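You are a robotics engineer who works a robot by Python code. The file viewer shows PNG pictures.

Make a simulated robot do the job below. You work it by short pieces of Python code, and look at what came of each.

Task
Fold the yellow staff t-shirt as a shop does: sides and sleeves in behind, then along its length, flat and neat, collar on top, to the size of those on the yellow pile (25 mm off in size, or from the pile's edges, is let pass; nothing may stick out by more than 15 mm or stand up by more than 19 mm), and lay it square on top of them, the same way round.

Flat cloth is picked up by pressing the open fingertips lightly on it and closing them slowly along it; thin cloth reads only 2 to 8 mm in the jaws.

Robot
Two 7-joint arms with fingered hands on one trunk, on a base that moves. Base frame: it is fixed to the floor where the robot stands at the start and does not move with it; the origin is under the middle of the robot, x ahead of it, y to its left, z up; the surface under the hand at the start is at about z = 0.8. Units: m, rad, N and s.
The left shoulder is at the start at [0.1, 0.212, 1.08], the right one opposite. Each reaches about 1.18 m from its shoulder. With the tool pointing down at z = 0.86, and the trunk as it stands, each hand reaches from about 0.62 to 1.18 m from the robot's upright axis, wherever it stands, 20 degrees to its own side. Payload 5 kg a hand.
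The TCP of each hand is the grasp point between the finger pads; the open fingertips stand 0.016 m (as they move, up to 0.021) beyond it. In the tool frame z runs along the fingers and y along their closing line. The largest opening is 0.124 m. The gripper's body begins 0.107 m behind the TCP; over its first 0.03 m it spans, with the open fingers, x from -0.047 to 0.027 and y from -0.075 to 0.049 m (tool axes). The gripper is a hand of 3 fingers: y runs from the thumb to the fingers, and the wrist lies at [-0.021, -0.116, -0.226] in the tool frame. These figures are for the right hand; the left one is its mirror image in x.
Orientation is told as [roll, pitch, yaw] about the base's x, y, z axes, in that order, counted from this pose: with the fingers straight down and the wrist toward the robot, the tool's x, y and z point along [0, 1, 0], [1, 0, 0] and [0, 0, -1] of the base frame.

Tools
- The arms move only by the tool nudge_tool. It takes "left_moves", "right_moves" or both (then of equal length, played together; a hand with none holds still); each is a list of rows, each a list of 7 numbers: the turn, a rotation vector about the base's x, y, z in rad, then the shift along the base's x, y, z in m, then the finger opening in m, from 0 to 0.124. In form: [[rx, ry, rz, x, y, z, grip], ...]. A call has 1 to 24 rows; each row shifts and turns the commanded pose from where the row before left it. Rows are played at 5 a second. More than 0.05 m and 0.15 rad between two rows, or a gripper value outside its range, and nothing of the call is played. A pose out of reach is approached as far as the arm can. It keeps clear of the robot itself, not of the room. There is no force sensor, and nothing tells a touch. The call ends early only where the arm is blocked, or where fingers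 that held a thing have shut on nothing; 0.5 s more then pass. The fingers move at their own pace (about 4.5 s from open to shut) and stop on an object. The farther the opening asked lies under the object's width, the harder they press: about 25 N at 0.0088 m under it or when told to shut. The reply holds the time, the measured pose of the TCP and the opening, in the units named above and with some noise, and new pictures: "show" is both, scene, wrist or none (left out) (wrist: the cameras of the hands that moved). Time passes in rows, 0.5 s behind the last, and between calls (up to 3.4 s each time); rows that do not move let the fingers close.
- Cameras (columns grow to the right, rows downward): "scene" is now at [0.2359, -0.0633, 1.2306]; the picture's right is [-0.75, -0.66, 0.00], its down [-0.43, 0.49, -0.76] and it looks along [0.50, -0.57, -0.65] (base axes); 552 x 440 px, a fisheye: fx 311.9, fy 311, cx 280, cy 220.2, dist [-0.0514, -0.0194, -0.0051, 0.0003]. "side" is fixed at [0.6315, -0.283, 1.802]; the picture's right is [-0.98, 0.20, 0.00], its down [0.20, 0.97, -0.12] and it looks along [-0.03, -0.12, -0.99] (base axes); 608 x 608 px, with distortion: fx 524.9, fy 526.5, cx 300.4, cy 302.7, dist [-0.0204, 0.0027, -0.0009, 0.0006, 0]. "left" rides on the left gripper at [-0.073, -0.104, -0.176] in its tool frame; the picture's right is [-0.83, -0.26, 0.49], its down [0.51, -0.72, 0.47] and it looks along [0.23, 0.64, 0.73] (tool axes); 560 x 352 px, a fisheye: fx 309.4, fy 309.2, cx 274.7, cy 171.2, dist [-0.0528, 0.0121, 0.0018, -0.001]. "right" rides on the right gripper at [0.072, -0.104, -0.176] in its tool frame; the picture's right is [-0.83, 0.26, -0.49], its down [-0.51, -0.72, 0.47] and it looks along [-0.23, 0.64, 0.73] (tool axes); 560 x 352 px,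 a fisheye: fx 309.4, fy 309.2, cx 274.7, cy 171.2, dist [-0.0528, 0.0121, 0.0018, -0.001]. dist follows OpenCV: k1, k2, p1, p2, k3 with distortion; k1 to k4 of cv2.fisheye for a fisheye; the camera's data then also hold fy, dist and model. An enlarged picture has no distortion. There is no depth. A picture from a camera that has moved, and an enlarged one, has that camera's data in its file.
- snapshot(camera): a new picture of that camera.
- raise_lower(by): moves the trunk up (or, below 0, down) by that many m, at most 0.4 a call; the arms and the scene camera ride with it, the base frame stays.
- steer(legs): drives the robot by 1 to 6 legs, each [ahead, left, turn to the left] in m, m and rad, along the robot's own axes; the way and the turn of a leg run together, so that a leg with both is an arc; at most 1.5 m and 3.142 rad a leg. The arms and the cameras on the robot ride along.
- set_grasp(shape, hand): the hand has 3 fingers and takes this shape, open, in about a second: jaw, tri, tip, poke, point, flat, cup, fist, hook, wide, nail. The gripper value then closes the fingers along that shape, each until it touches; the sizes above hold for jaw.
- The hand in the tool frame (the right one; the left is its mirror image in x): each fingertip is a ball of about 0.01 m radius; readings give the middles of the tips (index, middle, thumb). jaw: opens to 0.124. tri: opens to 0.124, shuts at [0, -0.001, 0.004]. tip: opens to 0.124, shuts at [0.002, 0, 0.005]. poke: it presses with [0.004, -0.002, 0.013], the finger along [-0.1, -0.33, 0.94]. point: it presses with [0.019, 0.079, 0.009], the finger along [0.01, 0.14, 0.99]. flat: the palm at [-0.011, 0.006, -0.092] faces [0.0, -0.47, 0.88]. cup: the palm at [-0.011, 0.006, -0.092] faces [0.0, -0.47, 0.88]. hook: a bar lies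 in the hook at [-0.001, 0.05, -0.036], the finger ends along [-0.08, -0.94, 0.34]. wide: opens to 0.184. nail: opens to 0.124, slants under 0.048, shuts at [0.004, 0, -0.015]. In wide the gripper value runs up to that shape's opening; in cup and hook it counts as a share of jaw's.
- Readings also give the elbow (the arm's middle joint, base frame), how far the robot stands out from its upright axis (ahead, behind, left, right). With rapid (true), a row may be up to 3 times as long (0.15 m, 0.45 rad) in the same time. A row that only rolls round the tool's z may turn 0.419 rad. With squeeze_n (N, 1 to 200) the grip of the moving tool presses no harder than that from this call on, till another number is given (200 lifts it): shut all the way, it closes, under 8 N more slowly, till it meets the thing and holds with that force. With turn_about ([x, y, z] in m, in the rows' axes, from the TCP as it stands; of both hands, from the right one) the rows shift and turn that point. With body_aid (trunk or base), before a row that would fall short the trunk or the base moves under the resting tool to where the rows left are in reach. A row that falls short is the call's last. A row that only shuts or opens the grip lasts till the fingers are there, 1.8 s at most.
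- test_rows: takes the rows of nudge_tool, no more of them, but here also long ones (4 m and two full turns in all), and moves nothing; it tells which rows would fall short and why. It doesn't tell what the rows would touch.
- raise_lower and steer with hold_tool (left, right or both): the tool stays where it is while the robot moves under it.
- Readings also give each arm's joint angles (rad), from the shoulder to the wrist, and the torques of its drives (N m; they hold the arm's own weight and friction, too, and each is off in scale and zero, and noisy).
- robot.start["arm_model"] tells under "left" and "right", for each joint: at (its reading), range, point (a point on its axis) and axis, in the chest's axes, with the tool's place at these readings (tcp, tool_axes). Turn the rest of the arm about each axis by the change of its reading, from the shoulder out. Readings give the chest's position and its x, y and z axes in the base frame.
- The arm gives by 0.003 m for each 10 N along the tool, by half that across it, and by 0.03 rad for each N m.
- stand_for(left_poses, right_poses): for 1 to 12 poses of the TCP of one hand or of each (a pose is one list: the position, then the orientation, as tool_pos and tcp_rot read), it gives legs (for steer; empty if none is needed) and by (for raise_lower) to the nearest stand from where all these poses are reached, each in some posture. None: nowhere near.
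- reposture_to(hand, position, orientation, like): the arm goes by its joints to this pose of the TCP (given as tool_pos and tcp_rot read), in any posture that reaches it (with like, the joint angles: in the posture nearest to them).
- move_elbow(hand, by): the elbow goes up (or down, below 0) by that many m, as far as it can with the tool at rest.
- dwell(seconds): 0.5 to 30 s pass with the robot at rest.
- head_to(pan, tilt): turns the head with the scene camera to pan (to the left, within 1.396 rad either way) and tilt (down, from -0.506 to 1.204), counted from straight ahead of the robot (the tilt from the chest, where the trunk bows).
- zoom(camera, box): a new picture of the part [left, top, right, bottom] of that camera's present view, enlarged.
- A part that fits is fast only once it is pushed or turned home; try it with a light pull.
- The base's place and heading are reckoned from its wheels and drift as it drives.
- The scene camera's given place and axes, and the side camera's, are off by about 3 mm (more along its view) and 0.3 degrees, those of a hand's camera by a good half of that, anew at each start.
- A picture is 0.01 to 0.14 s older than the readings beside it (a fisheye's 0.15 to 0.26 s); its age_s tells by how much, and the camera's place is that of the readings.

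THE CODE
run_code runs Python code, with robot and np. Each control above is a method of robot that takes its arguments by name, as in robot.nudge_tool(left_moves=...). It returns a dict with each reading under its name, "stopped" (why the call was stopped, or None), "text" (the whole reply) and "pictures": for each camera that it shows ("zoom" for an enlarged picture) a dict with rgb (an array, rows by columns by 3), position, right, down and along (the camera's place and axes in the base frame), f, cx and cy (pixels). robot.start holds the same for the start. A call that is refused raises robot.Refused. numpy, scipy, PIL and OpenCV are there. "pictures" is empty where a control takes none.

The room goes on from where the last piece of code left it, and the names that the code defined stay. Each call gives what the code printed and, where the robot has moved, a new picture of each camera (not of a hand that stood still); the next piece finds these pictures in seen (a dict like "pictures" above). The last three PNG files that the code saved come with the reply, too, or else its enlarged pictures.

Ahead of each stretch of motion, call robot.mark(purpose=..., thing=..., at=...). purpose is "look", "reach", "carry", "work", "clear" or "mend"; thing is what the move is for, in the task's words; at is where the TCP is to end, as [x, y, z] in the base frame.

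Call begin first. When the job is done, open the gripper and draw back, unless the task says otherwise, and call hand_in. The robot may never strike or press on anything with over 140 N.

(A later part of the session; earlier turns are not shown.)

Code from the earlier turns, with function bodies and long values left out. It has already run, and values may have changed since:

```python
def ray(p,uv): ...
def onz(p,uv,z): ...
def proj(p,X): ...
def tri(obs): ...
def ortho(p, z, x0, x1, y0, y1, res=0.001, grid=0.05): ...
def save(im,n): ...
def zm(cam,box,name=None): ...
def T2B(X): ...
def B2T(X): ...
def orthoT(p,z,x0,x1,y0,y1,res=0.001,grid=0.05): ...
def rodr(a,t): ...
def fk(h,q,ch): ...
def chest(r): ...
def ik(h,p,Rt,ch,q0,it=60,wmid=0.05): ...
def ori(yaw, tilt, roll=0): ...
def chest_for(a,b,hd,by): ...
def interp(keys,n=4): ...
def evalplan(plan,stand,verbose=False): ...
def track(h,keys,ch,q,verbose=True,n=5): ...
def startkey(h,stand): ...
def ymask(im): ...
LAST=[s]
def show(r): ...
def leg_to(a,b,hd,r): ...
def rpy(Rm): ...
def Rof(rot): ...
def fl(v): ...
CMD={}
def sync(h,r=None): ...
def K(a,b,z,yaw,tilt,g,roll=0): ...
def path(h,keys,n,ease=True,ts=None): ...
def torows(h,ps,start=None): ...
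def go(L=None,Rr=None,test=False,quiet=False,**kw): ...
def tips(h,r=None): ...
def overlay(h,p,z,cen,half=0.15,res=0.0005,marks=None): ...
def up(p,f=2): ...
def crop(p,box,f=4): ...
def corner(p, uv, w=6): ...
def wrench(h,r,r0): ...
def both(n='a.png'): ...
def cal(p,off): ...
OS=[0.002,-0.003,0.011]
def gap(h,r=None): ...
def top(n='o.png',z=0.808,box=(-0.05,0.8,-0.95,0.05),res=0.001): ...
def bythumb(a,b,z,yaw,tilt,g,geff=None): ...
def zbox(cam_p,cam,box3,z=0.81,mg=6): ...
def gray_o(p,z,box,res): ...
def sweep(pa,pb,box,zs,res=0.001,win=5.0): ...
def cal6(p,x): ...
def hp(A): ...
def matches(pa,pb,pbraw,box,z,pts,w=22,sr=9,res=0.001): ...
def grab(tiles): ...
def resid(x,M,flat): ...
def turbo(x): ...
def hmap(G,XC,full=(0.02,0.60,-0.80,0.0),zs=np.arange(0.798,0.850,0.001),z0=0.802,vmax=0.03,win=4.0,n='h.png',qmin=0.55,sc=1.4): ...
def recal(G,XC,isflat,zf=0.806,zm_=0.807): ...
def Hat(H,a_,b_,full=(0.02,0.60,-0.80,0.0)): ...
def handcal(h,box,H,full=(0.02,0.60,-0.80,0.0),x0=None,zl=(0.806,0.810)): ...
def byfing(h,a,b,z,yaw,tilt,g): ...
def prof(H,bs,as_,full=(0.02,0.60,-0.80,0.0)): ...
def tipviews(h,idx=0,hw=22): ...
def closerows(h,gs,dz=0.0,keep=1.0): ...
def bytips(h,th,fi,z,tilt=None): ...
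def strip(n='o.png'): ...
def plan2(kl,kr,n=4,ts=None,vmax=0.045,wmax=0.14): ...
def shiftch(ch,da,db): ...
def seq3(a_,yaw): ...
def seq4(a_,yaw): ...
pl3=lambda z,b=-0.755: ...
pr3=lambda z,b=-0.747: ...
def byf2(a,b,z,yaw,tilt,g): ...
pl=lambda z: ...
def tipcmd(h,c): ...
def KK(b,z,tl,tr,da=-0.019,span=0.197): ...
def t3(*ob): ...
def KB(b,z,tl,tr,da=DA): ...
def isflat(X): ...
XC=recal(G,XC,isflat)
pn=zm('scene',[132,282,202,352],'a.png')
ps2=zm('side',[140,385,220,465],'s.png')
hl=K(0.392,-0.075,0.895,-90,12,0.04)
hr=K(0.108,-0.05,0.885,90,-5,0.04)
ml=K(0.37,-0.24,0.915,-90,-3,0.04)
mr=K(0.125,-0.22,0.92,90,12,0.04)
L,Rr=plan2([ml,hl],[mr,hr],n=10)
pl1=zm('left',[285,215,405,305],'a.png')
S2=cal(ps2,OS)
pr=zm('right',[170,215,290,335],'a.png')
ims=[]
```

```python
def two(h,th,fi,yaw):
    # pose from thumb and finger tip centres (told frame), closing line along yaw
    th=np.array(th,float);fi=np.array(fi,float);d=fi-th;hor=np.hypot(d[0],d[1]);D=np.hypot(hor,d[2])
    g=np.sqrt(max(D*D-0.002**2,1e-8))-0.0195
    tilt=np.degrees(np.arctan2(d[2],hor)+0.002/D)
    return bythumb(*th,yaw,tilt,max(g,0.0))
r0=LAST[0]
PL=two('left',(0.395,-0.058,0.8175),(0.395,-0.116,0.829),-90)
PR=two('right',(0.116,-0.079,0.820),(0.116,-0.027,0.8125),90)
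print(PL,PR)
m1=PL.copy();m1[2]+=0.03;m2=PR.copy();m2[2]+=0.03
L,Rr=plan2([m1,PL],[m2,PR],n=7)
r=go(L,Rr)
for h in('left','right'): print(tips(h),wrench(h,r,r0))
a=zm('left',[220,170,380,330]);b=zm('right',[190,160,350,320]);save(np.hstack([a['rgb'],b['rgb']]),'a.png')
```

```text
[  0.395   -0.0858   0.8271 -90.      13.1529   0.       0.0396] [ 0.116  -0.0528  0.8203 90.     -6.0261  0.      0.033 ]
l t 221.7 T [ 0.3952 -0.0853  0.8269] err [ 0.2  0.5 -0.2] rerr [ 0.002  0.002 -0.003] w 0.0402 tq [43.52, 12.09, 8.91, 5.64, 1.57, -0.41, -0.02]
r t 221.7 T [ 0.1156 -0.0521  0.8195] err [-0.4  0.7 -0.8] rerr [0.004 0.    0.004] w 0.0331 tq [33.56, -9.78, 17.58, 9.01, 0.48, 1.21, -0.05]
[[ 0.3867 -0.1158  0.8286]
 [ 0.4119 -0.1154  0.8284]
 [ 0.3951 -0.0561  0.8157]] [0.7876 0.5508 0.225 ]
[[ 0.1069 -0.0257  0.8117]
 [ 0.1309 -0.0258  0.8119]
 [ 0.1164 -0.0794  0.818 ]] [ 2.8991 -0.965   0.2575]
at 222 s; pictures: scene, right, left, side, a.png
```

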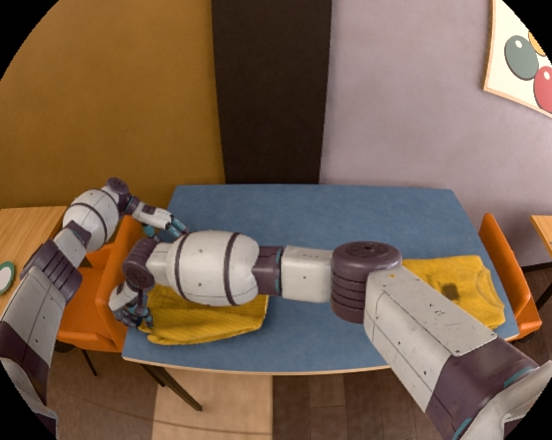

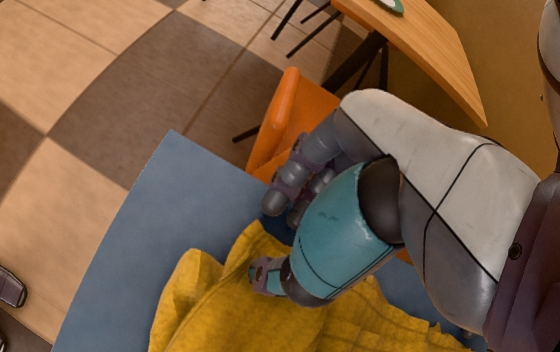

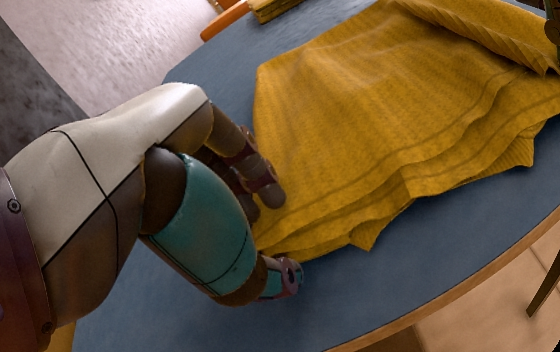

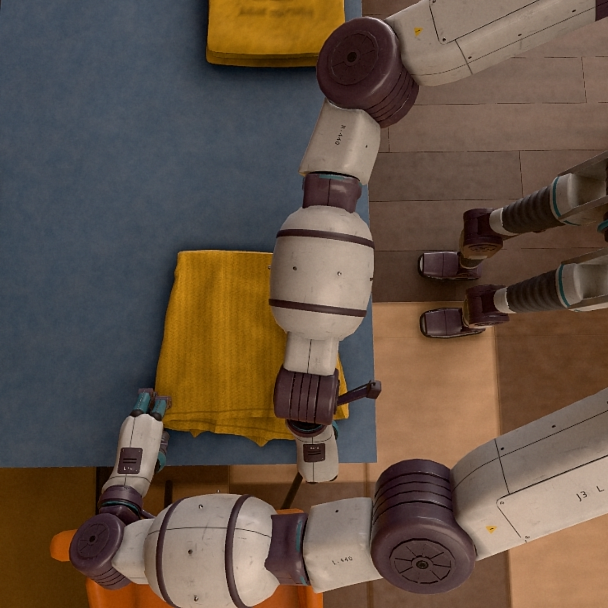

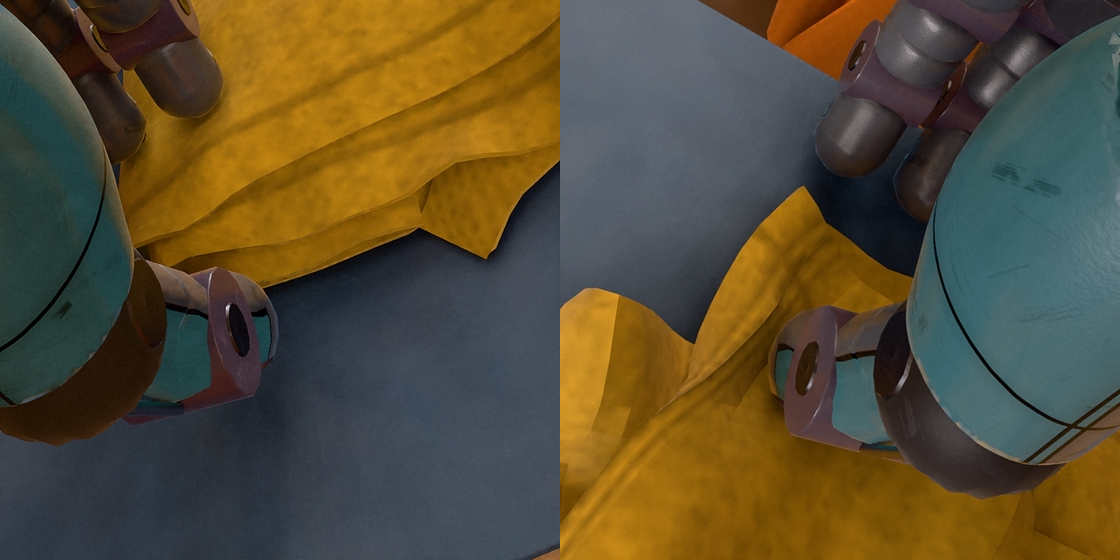

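```python
PL=two('left',(0.395,-0.058,0.819),(0.395,-0.114,0.820),-90)
PR=two('right',(0.116,-0.079,0.818),(0.116,-0.033,0.8105),90)
L,Rr=plan2([PL],[PR],n=3)
r=go(L,Rr)
for h in('left','right'): print(tips(h),wrench(h,r,r0))
a=zm('left',[240,180,360,300]);b=zm('right',[190,160,350,320]);save(np.hstack([a['rgb'],b['rgb']]),'a.png')
```

```text
l t 222.7 T [ 0.3949 -0.0845  0.8231] err [-0.1  1.1 -0.4] rerr [ 0.002 -0.    -0.003] w 0.0367 tq [42.04, 12.02, 11.32, 4.65, 1.26, -0.13, -0.11]
r t 222.7 T [ 0.1153 -0.0548  0.8181] err [-0.7  1.  -0.2] rerr [-0.001 -0.     0.004] w 0.0281 tq [33.64, -9.67, 17.89, 8.99, 0.59, 1.22, -0.1]
[[ 0.3849 -0.1128  0.8195]
 [ 0.4109 -0.1123  0.8195]
 [ 0.3956 -0.0555  0.8179]] [-0.3787  0.0378  1.9111]
[[ 0.1062 -0.0346  0.8104]
 [ 0.1302 -0.0311  0.8103]
 [ 0.1162 -0.0771  0.8175]] [ 2.9947 -0.6805 -0.2536]
at 223 s; pictures: scene, right, left, side, a.png
```

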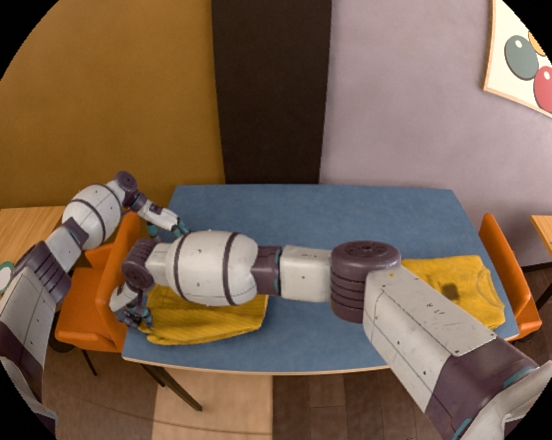

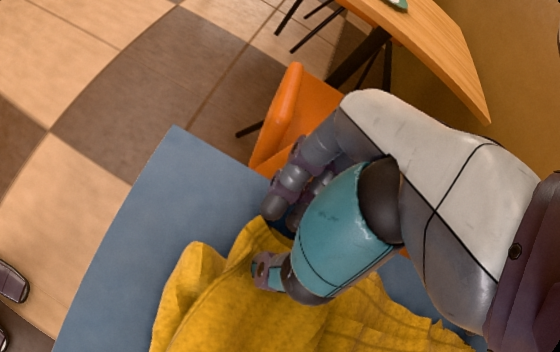

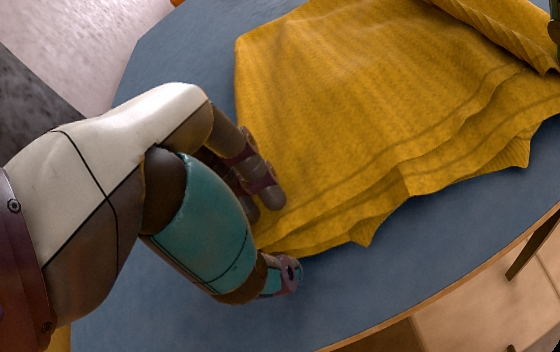

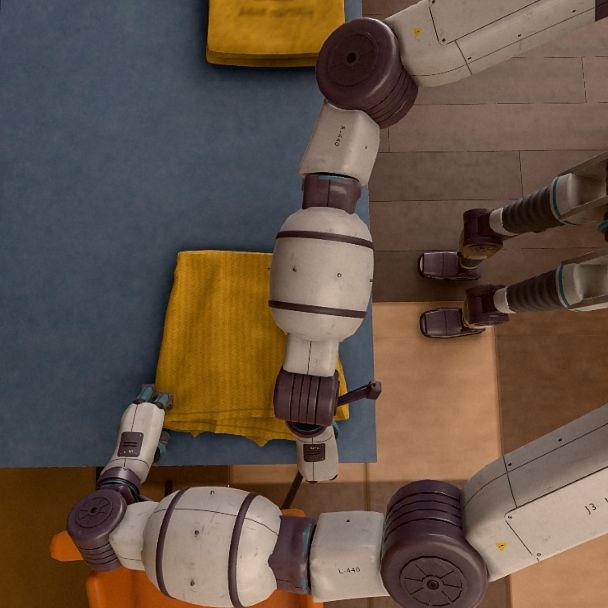

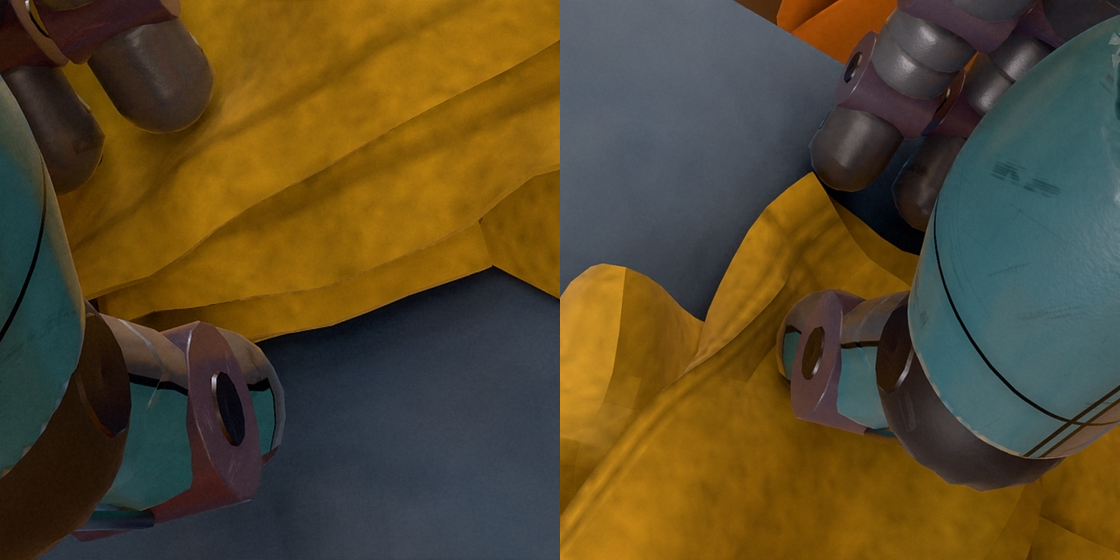

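```python
L=[two('left',(0.395,b_,z_),(0.395,-0.114,zf),-90) for b_,z_,zf in((-0.0635,0.8195,0.820),(-0.069,0.8205,0.820),(-0.0745,0.8225,0.8205),(-0.080,0.8245,0.821),(-0.0855,0.825,0.822),(-0.089,0.825,0.8225))]
Rr=[two('right',(0.116,-0.079,0.818),(0.116,b_,z_),90) for b_,z_ in((-0.037,0.8105),(-0.041,0.8105),(-0.045,0.8105),(-0.049,0.811),(-0.052,0.8115),(-0.055,0.812))]
print(np.array(L),np.array(Rr))
L[-1][6]=0;Rr[-1][6]=0
r=go(L+[L[-1]]*2,Rr+[Rr[-1]]*2)
for h in('left','right'): print(tips(h),wrench(h,r,r0),gap(h))
a=zm('left',[230,180,350,300]);b=zm('right',[200,175,320,295]);save(np.hstack([a['rgb'],b['rgb']]),'a.png')
```

```text
[[  0.395   -0.0883   0.8237 -90.       2.8363   0.       0.031 ]
 [  0.395   -0.0911   0.8242 -90.       1.9097   0.       0.0255]
 [  0.395   -0.094    0.8255 -90.      -0.0012   0.       0.02  ]
 [  0.395   -0.0969   0.8268 -90.      -2.5248   0.       0.0146]
 [  0.395   -0.0996   0.8275 -90.      -2.0103   0.       0.0091]
 [  0.395   -0.1013   0.8278 -90.      -1.1497   0.       0.0055]] [[ 0.116  -0.0577  0.8182 90.     -7.4388  0.      0.0231]
 [ 0.116  -0.0597  0.8182 90.     -8.2064  0.      0.0192]
 [ 0.116  -0.0616  0.8182 90.     -9.1483  0.      0.0153]
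 [ 0.116  -0.0636  0.8185 90.     -9.4142  0.      0.0112]
 [ 0.116  -0.0651  0.8187 90.     -9.4096  0.      0.0082]
 [ 0.116  -0.0666  0.819  90.     -9.4042  0.      0.0052]]
l t 226.1 T [ 0.3957 -0.1002  0.8273] err [ 0.7  1.1 -0.5] rerr [0.001 0.    0.003] w 0.0 tq [43.0, 11.66, 12.48, 4.6, 1.19, -0.12, -0.07]
r t 226.1 T [ 0.1157 -0.0653  0.8185] err [-0.3  1.3 -0.5] rerr [0.002 0.    0.002] w 0.0043 tq [33.25, -9.66, 17.57, 8.58, 0.52, 1.2, -0.11]
[[ 0.3862 -0.1016  0.8219]
 [ 0.4103 -0.1032  0.8219]
 [ 0.396  -0.0882  0.8232]] [-0.9577 -0.0478  0.9735] [16.6 20.8]
[[ 0.108  -0.057   0.8133]
 [ 0.1304 -0.0598  0.817 ]
 [ 0.1166 -0.0685  0.8187]] [ 2.7691 -0.9948  0.7659] [15.4 16.4]
at 226 s; pictures: scene, right, left, side, a.png
```

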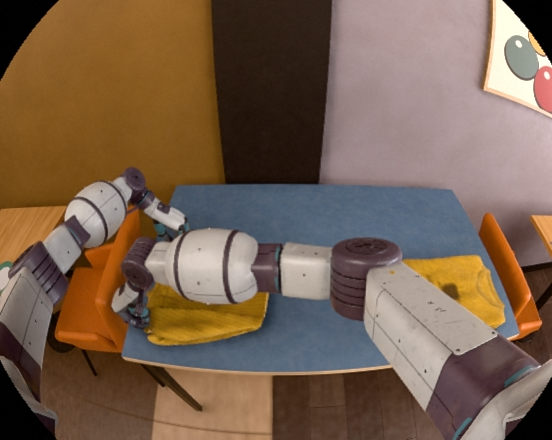

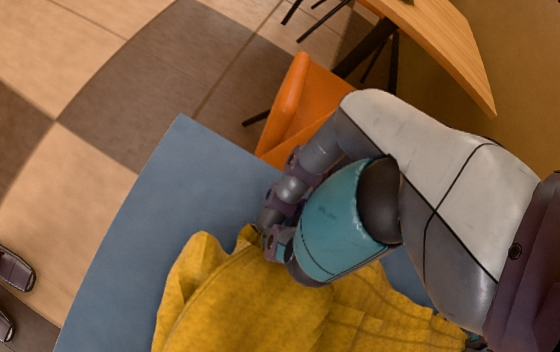

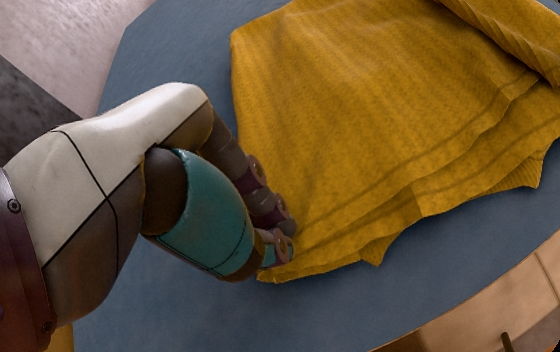

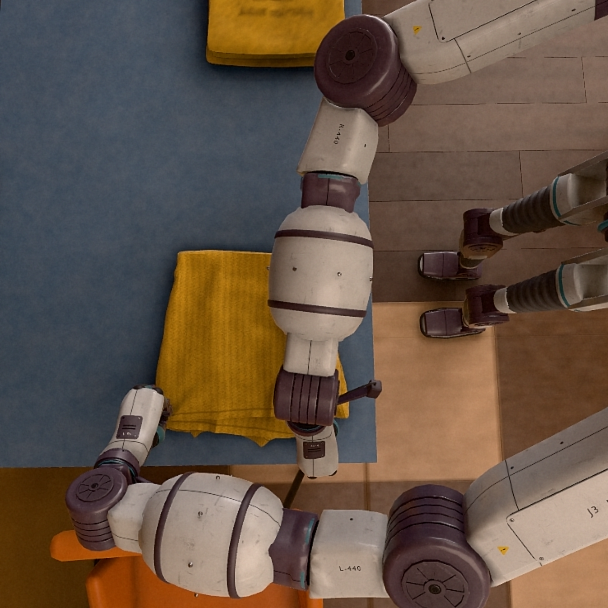

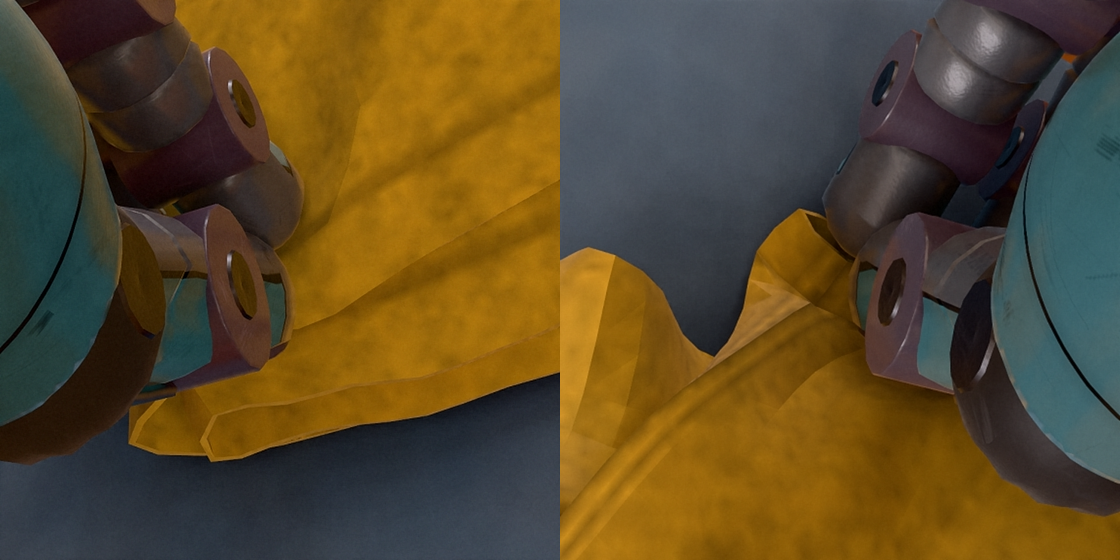

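```python
cl=CMD['left'].copy();cr=CMD['right'].copy()
L=[];Rr=[]
for dz,g_ in((0.006,0.003),(0.013,0.009),(0.018,0.015),(0.02,0.021),(0.02,0.027),(0.02,0.033)):
    l=cl.copy();l[2]+=dz;l[6]=g_;L.append(l)
    q=cr.copy();q[2]+=dz;q[6]=g_;q[1]+=g_*0.2;Rr.append(q)
r=go(L,Rr)
a=zm('left',[230,180,390,340]);b=zm('right',[180,175,340,335]);save(np.hstack([a['rgb'],b['rgb']]),'a.png')
ims=[]
for h,z in(('left',0.815),('right',0.815)):
    ims.append(overlay(h,robot.snapshot(camera=h)['pictures'][h],z,CMD[h][:2],half=0.1,res=0.0004)[:500,:500])
save(np.hstack(ims),'b.png')
c2=zm('scene',[132,282,202,352],'s.png')
```

```text
l t 228.0 T [ 0.3954 -0.1001  0.8478] err [0.4 1.3 0. ] rerr [0.001 0.    0.003] w 0.0296 tq [43.12, 10.58, 13.26, 4.54, 1.33, -0.12, -0.04]
r t 228.0 T [ 0.1152 -0.0592  0.8383] err [-0.8  0.8 -0.7] rerr [0.002 0.    0.002] w 0.0312 tq [33.51, -9.07, 18.1, 8.81, 0.5, 1.34, -0.11]
at 228 s; pictures: scene, right, left, side, a.png, b.png, s.png
```

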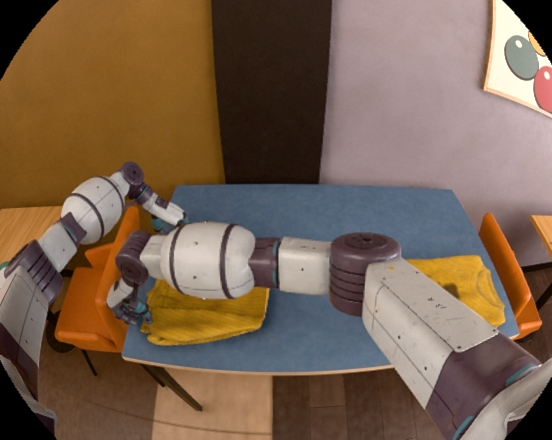

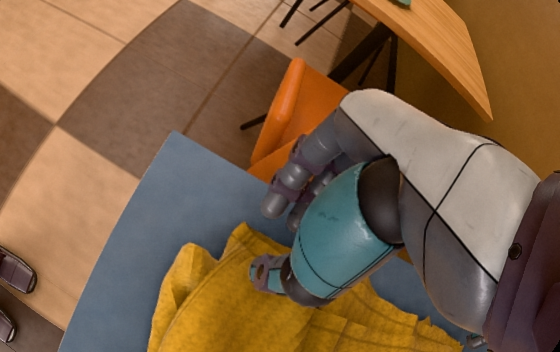

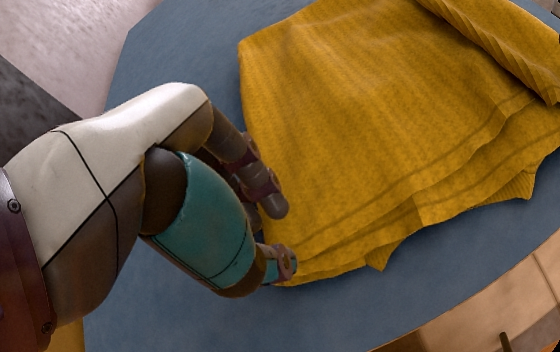

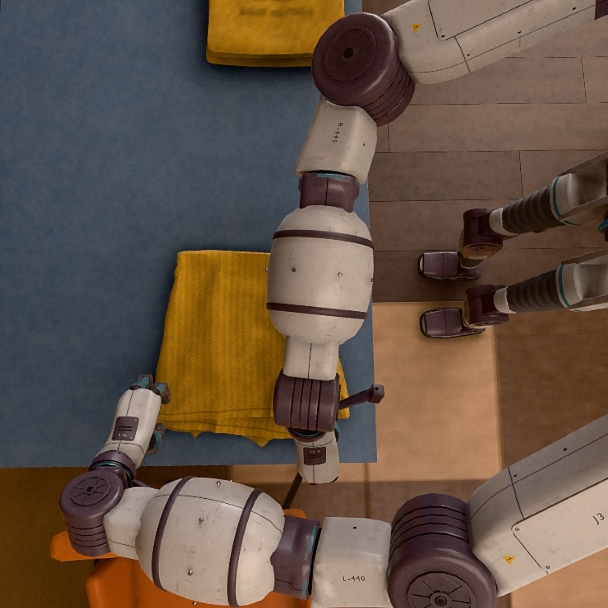

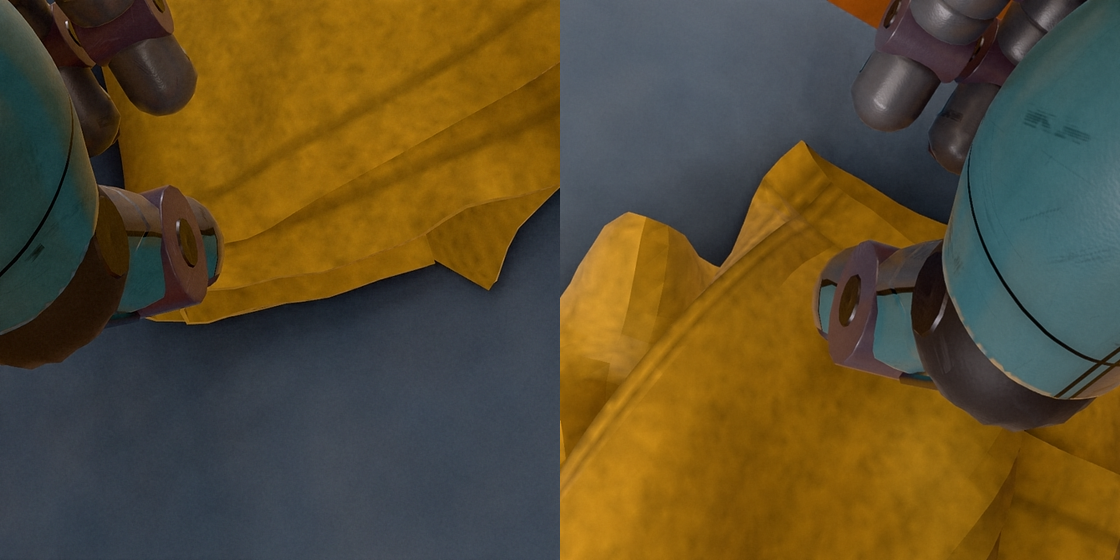

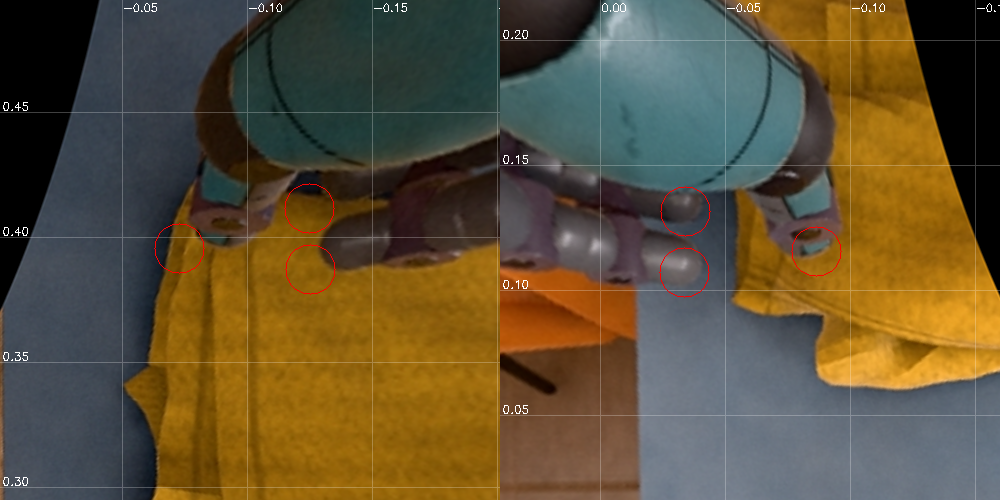

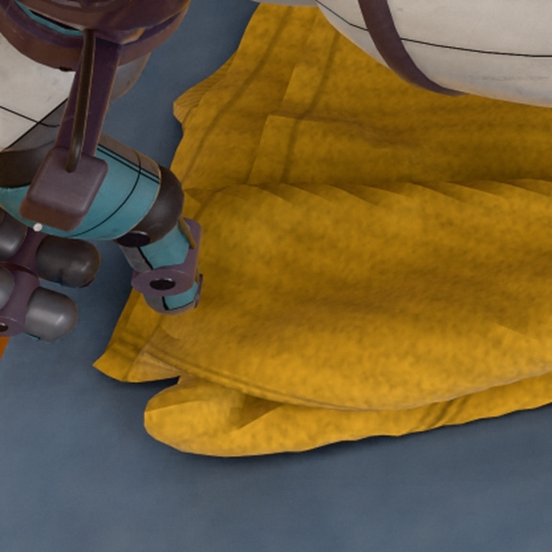

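```python
r0=LAST[0]
PL=two('left',(0.384,-0.081,0.8175),(0.384,-0.133,0.820),-90)
PR=two('right',(0.117,-0.090,0.8165),(0.117,-0.039,0.8075),90)
print(PL,PR)
m1=PL.copy();m1[2]+=0.014;m2=PR.copy();m2[2]+=0.014
L,Rr=plan2([m1,PL],[m2,PR],n=5)
r=go(L,Rr)
for h in('left','right'): print(tips(h),wrench(h,r,r0))
a=zm('left',[230,180,390,340]);b=zm('right',[180,175,340,335]);save(np.hstack([a['rgb'],b['rgb']]),'a.png')
```

```text
[  0.384   -0.1064   0.8227 -90.       4.9536   0.       0.0325] [ 0.117  -0.0642  0.816  90.     -7.7953  0.      0.0322]
l t 229.4 T [ 0.384  -0.1056  0.8236] err [0.  0.8 0.9] rerr [0.002 0.    0.001] w 0.0328 tq [41.72, 12.68, 12.48, 5.09, 1.29, -0.19, -0.08]
r t 229.4 T [ 0.1164 -0.0627  0.8183] err [-0.6  1.5  2.3] rerr [-0.002 -0.     0.002] w 0.0331 tq [30.32, -7.63, 15.09, 7.38, 0.52, 0.69, -0.2]
[[ 0.3756 -0.1315  0.8204]
 [ 0.4004 -0.1319  0.8215]
 [ 0.3838 -0.0791  0.8184]] [ 1.0852 -1.0894  0.3521]
[[ 0.1085 -0.0387  0.8099]
 [ 0.1325 -0.0375  0.8099]
 [ 0.1167 -0.0901  0.8191]] [0.7569 0.5574 5.7812]
at 229 s; pictures: scene, right, left, side, a.png
```

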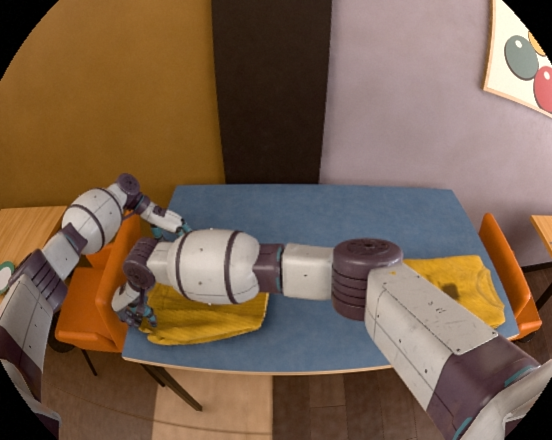

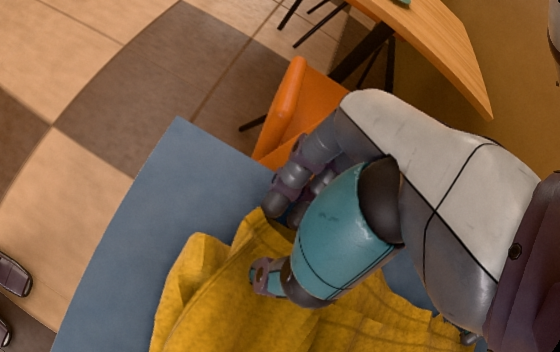

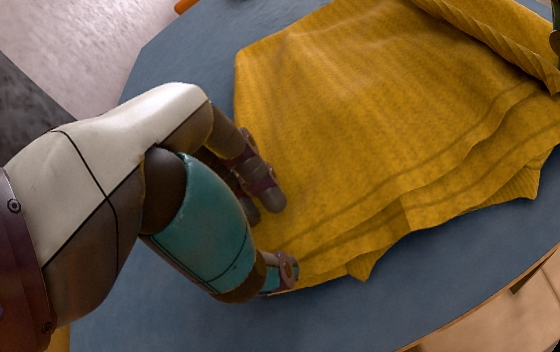

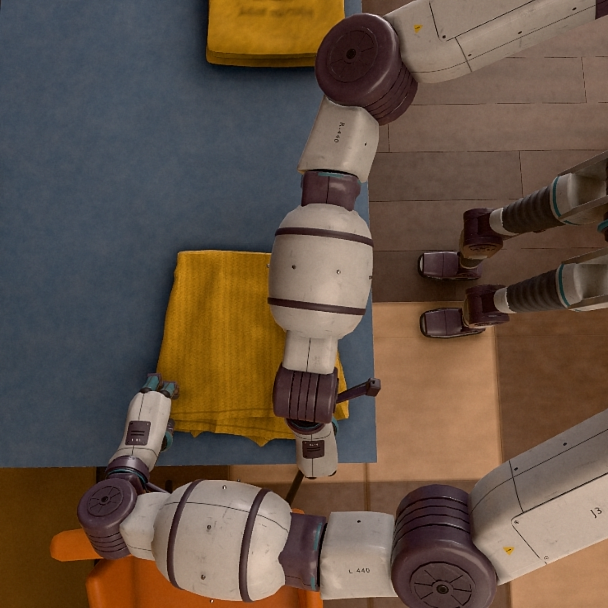

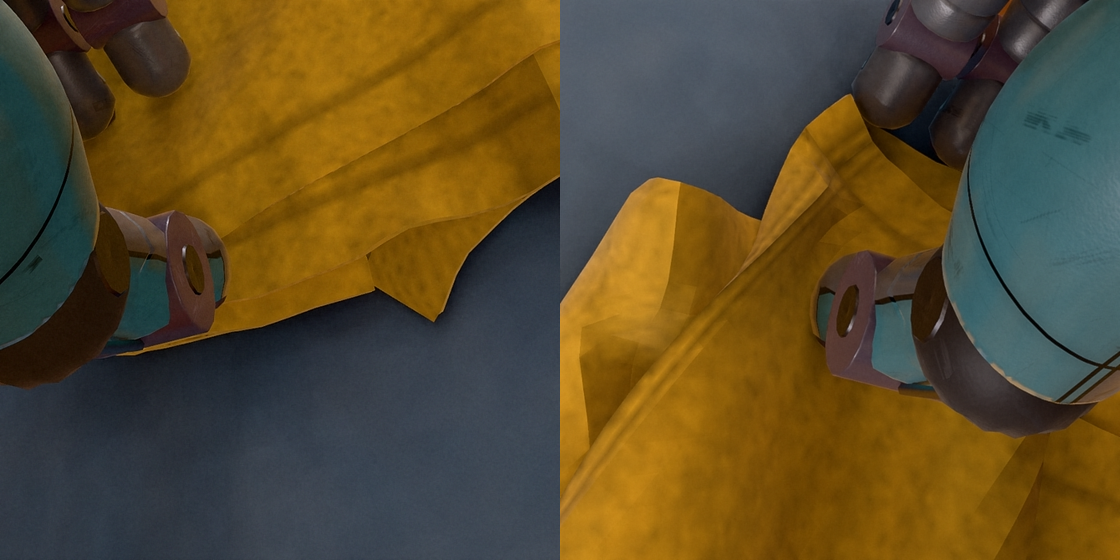

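```python
L=[two('left',(0.384,b_,0.817),(0.384,-0.133,0.820),-90) for b_ in(-0.086,-0.091,-0.096,-0.101)]
Rr=[two('right',(0.117,-0.090,zt),(0.117,b_,0.8075),90) for b_,zt in((-0.044,0.8165),(-0.049,0.816),(-0.054,0.8155),(-0.059,0.815))]
r=go(L,Rr)
for h in('left','right'): print(tips(h),wrench(h,r,r0),gap(h))
a=zm('left',[230,180,390,340]);b=zm('right',[180,175,340,335]);save(np.hstack([a['rgb'],b['rgb']]),'a.png')
```

```text
l t 230.7 T [ 0.3835 -0.1156  0.8219] err [-0.5  0.5 -0.5] rerr [-0.001 -0.     0.003] w 0.0152 tq [42.33, 12.5, 11.72, 5.82, 1.46, -0.2, 0.0]
r t 230.7 T [ 0.1166 -0.0726  0.815 ] err [-0.4  1.5 -0.2] rerr [0.002 0.002 0.002] w 0.0133 tq [33.2, -8.82, 16.51, 8.38, 0.41, 0.62, -0.14]
[[ 0.376  -0.1298  0.8218]
 [ 0.3987 -0.1293  0.8209]
 [ 0.3818 -0.11    0.8214]] [ 1.2391 -0.6673 -0.227 ] [20.6 25.6]
[[ 0.1082 -0.0613  0.8095]
 [ 0.132  -0.0619  0.8098]
 [ 0.1157 -0.077   0.8168]] [0.7103 1.8766 0.7924] [18.9 23.3]
at 231 s; pictures: scene, right, left, side, a.png
```

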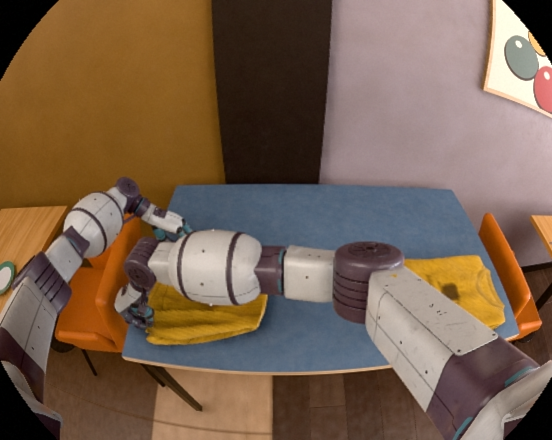

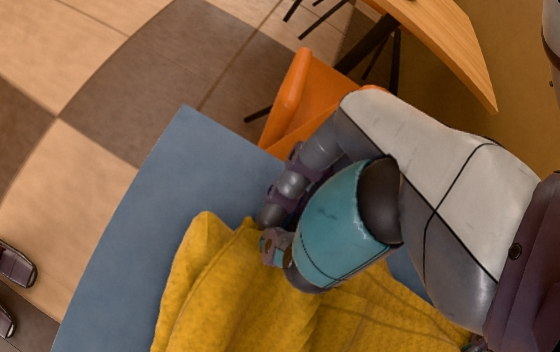

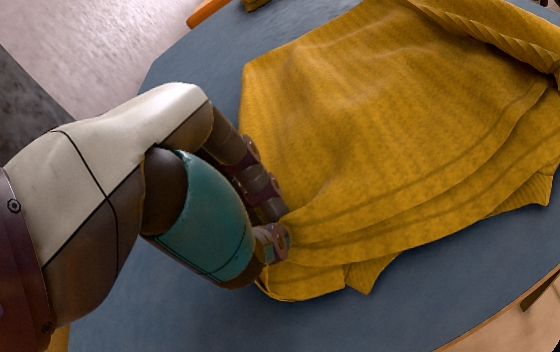

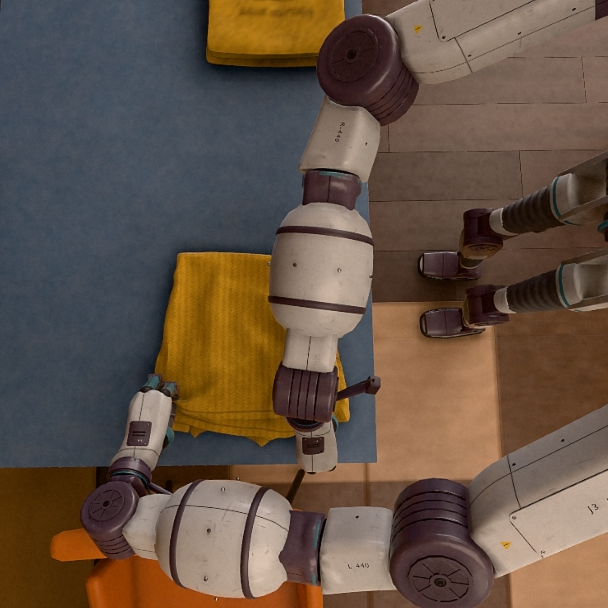

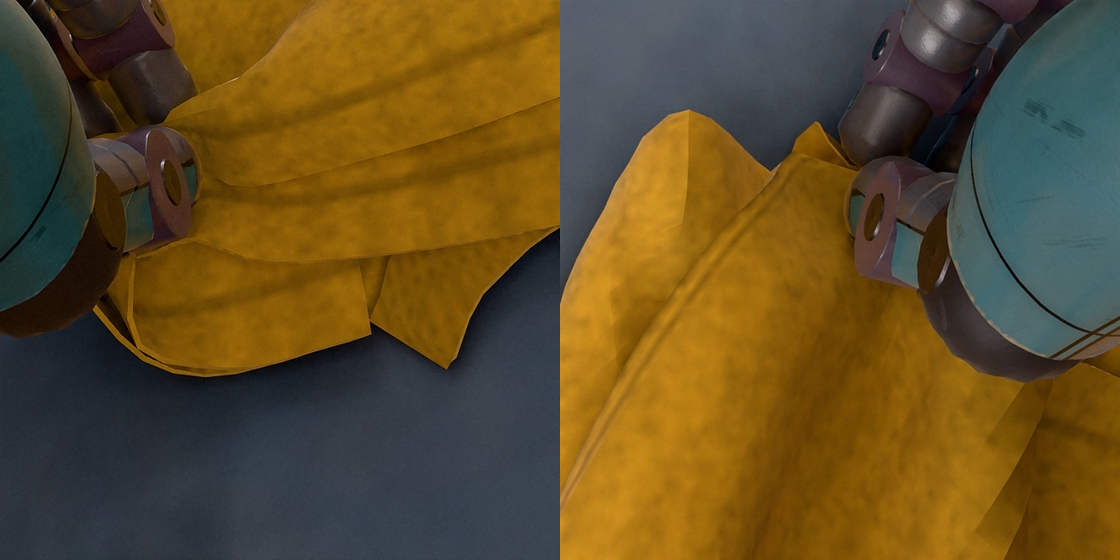

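```python
c2=zm('scene',[125,295,175,345],'s.png');b=zm('right',[235,190,305,260],'a.png');print(LAST[0]['right_fingertips'])
```

```text
[[0.0084, 0.0121, 0.0035], [-0.0154, 0.0114, 0.0033], [0.0009, -0.0047, -0.001]]
at 232 s; pictures: s.png, a.png
```

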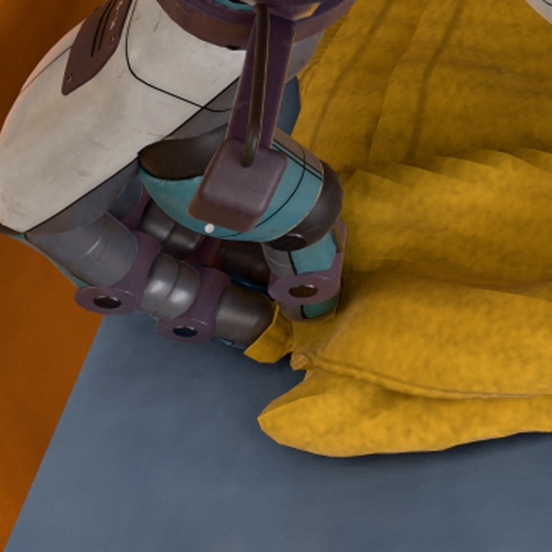

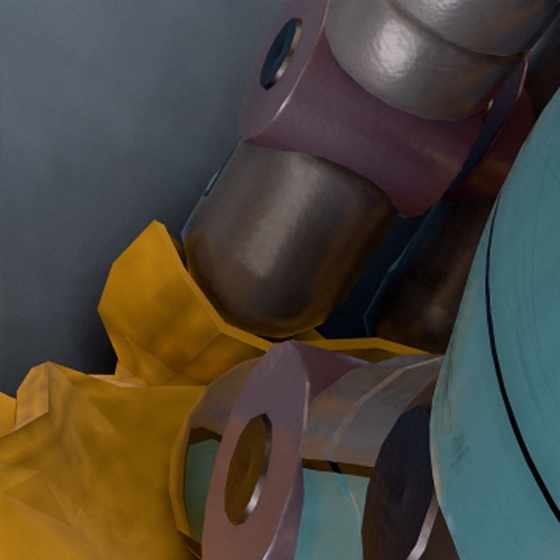

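```python
l=CMD['left'].copy();l[6]=0;l[2]-=0.001;l[1]-=0.002
q=CMD['right'].copy();q[6]=0;q[2]-=0.001
r=go([l,l],[q,q])
print(gap('left'),gap('right'))
robot.mark(purpose='mend',thing='yellow staff t-shirt: open the length fold, hem back along the table',at=list(T2B([0.39,-0.70,0.83])))
l2=l.copy();l2[2]=0.875;l2[1]-=0.012;q2=q.copy();q2[2]=0.875;q2[1]-=0.014;q2[0]-=0.008
L,Rr=plan2([l2],[q2],n=6)
r=go(L,Rr)
print(gap('left'),gap('right'))
a=zm('left',[200,150,420,352]);b=zm('right',[160,150,380,352]);save(np.hstack([a['rgb'],b['rgb']]),'a.png')
c2=zm('scene',[115,270,205,360],'s.png')
```

```text
l t 232.7 T [ 0.3841 -0.117   0.8221] err [0.1 1.1 0.7] rerr [0.001 0.    0.003] w 0.0051 tq [41.37, 11.24, 11.3, 5.5, 1.54, -0.2, -0.03]
r t 232.7 T [ 0.1159 -0.0729  0.8146] err [-1.1  1.1  0.4] rerr [0.002 0.003 0.002] w 0.0039 tq [32.79, -8.45, 16.8, 7.69, 0.09, 0.99, -0.19]
[20.6 24.8] [15.2 20.6]
l t 234.3 T [ 0.3838 -0.1289  0.8749] err [-0.2  1.3 -0.1] rerr [ 0.001 -0.002  0.003] w 0.0051 tq [41.6, 11.85, 13.87, 4.99, 1.67, -0.14, -0.08]
r t 234.3 T [ 0.1078 -0.0867  0.8744] err [-1.2  1.3 -0.6] rerr [ 0.004  0.002 -0.   ] w 0.002 tq [34.23, -8.32, 18.44, 8.11, 0.59, 1.15, -0.12]
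[21.5 24.2] [15.7 19.2]
at 235 s; pictures: scene, right, left, side, a.png, s.png
```

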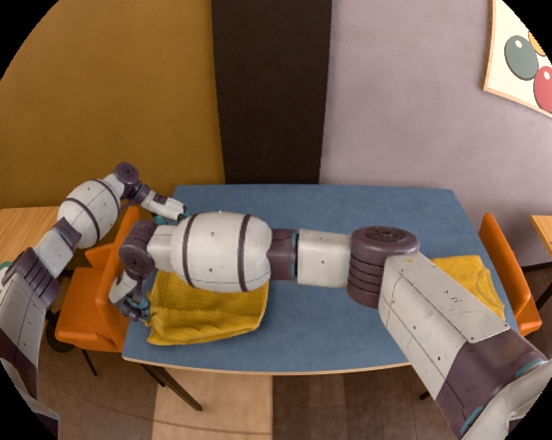

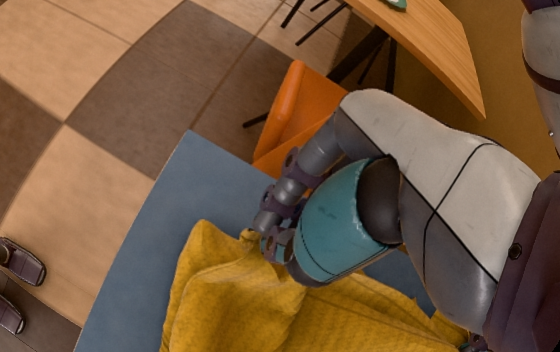

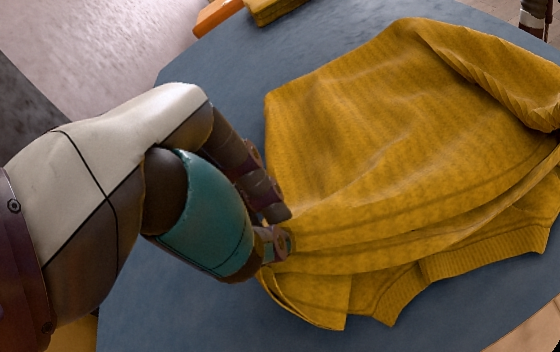

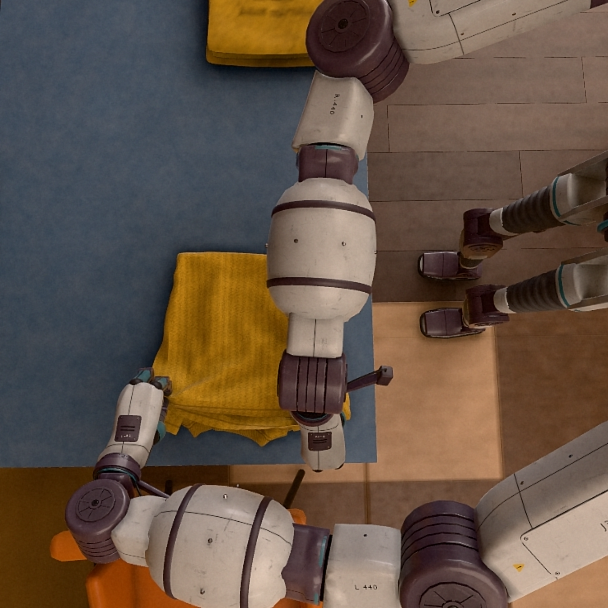

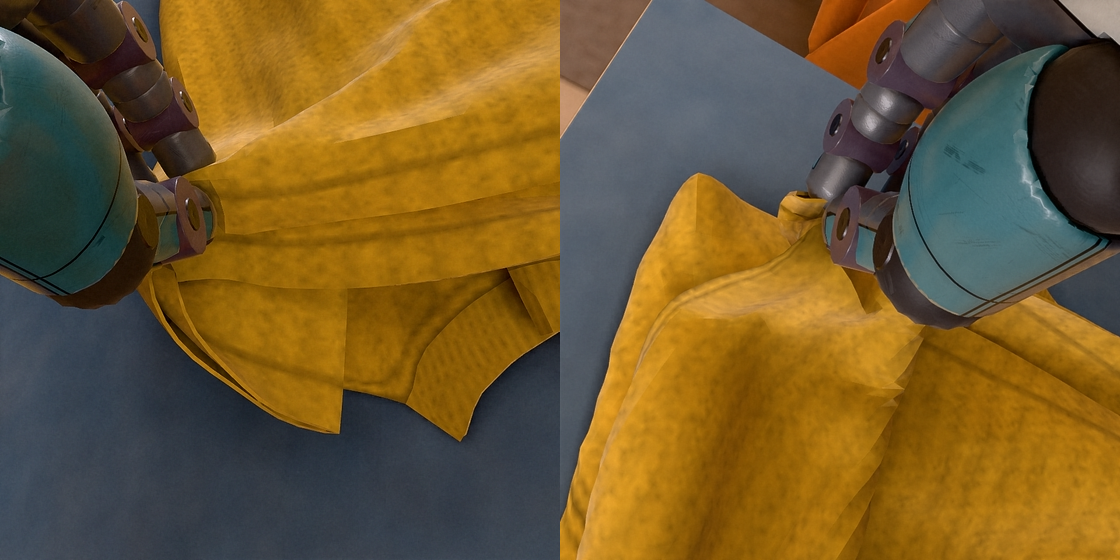

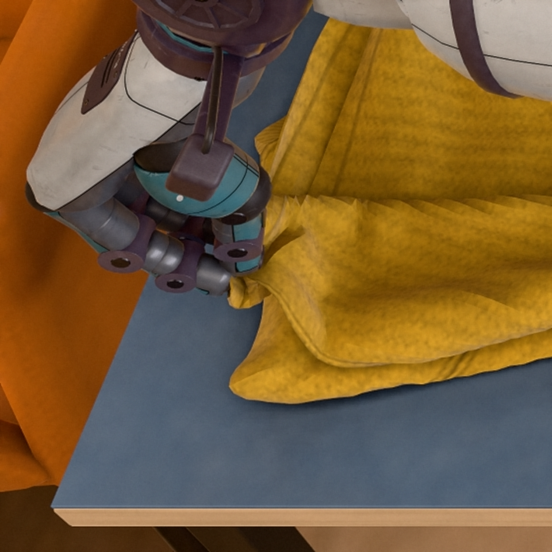

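```python
kl=[K(0.380,-0.20,0.975,-90,2,0),K(0.366,-0.38,1.045,-90,-2,0),K(0.350,-0.56,0.985,-90,-10,0),K(0.338,-0.672,0.862,-90,-18,0)]
kr=[K(0.104,-0.165,0.99,90,-4,0),K(0.090,-0.36,1.075,90,2,0),K(0.074,-0.565,1.005,90,8,0),K(0.062,-0.695,0.866,90,14,0)]
L,Rr=plan2(kl,kr,n=22,vmax=0.04)
t=go(L,Rr,test=True)
if 'every row' in t['text']:
    r=go(L,Rr)
    print(gap('left'),gap('right'))
    p=top('o.png',z=0.81,box=(-0.05,0.55,-0.85,0.05))
    c=zm('scene',[120,160,440,400],'s.png')
```

```text
left 23 max step [0.036 0.035]
right 23 max step [0.039 0.028]
every row is in reach
left fingertips at the last pose, as now bent (base frame): [[0.72, -0.816, 0.854], [0.743, -0.819, 0.855], [0.732, -0.799, 0.863]]
right fingertips at the last pose, as now bent (base frame): [[0.446, -0.768, 0.863], [0.471, -0.773, 0.864], [0.453, -0.781, 0.863]]
l t 239.9 T [ 0.338  -0.6707  0.8621] err [-0.   1.3  0.1] rerr [-0.001 -0.002 -0.005] w 0.0051 tq [46.74, -7.08, 13.2, 5.02, 0.8, 0.64, -0.09]
r t 239.9 T [ 0.0612 -0.6943  0.8643] err [-0.8  0.7 -1.7] rerr [-0.007 -0.     0.   ] w 0.002 tq [18.06, 23.79, 16.73, 7.54, 1.34, 0.32, 0.0]
[21.5 24.3] [16.2 17.7]
at 240 s; pictures: scene, right, left, side, o.png, s.png
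```

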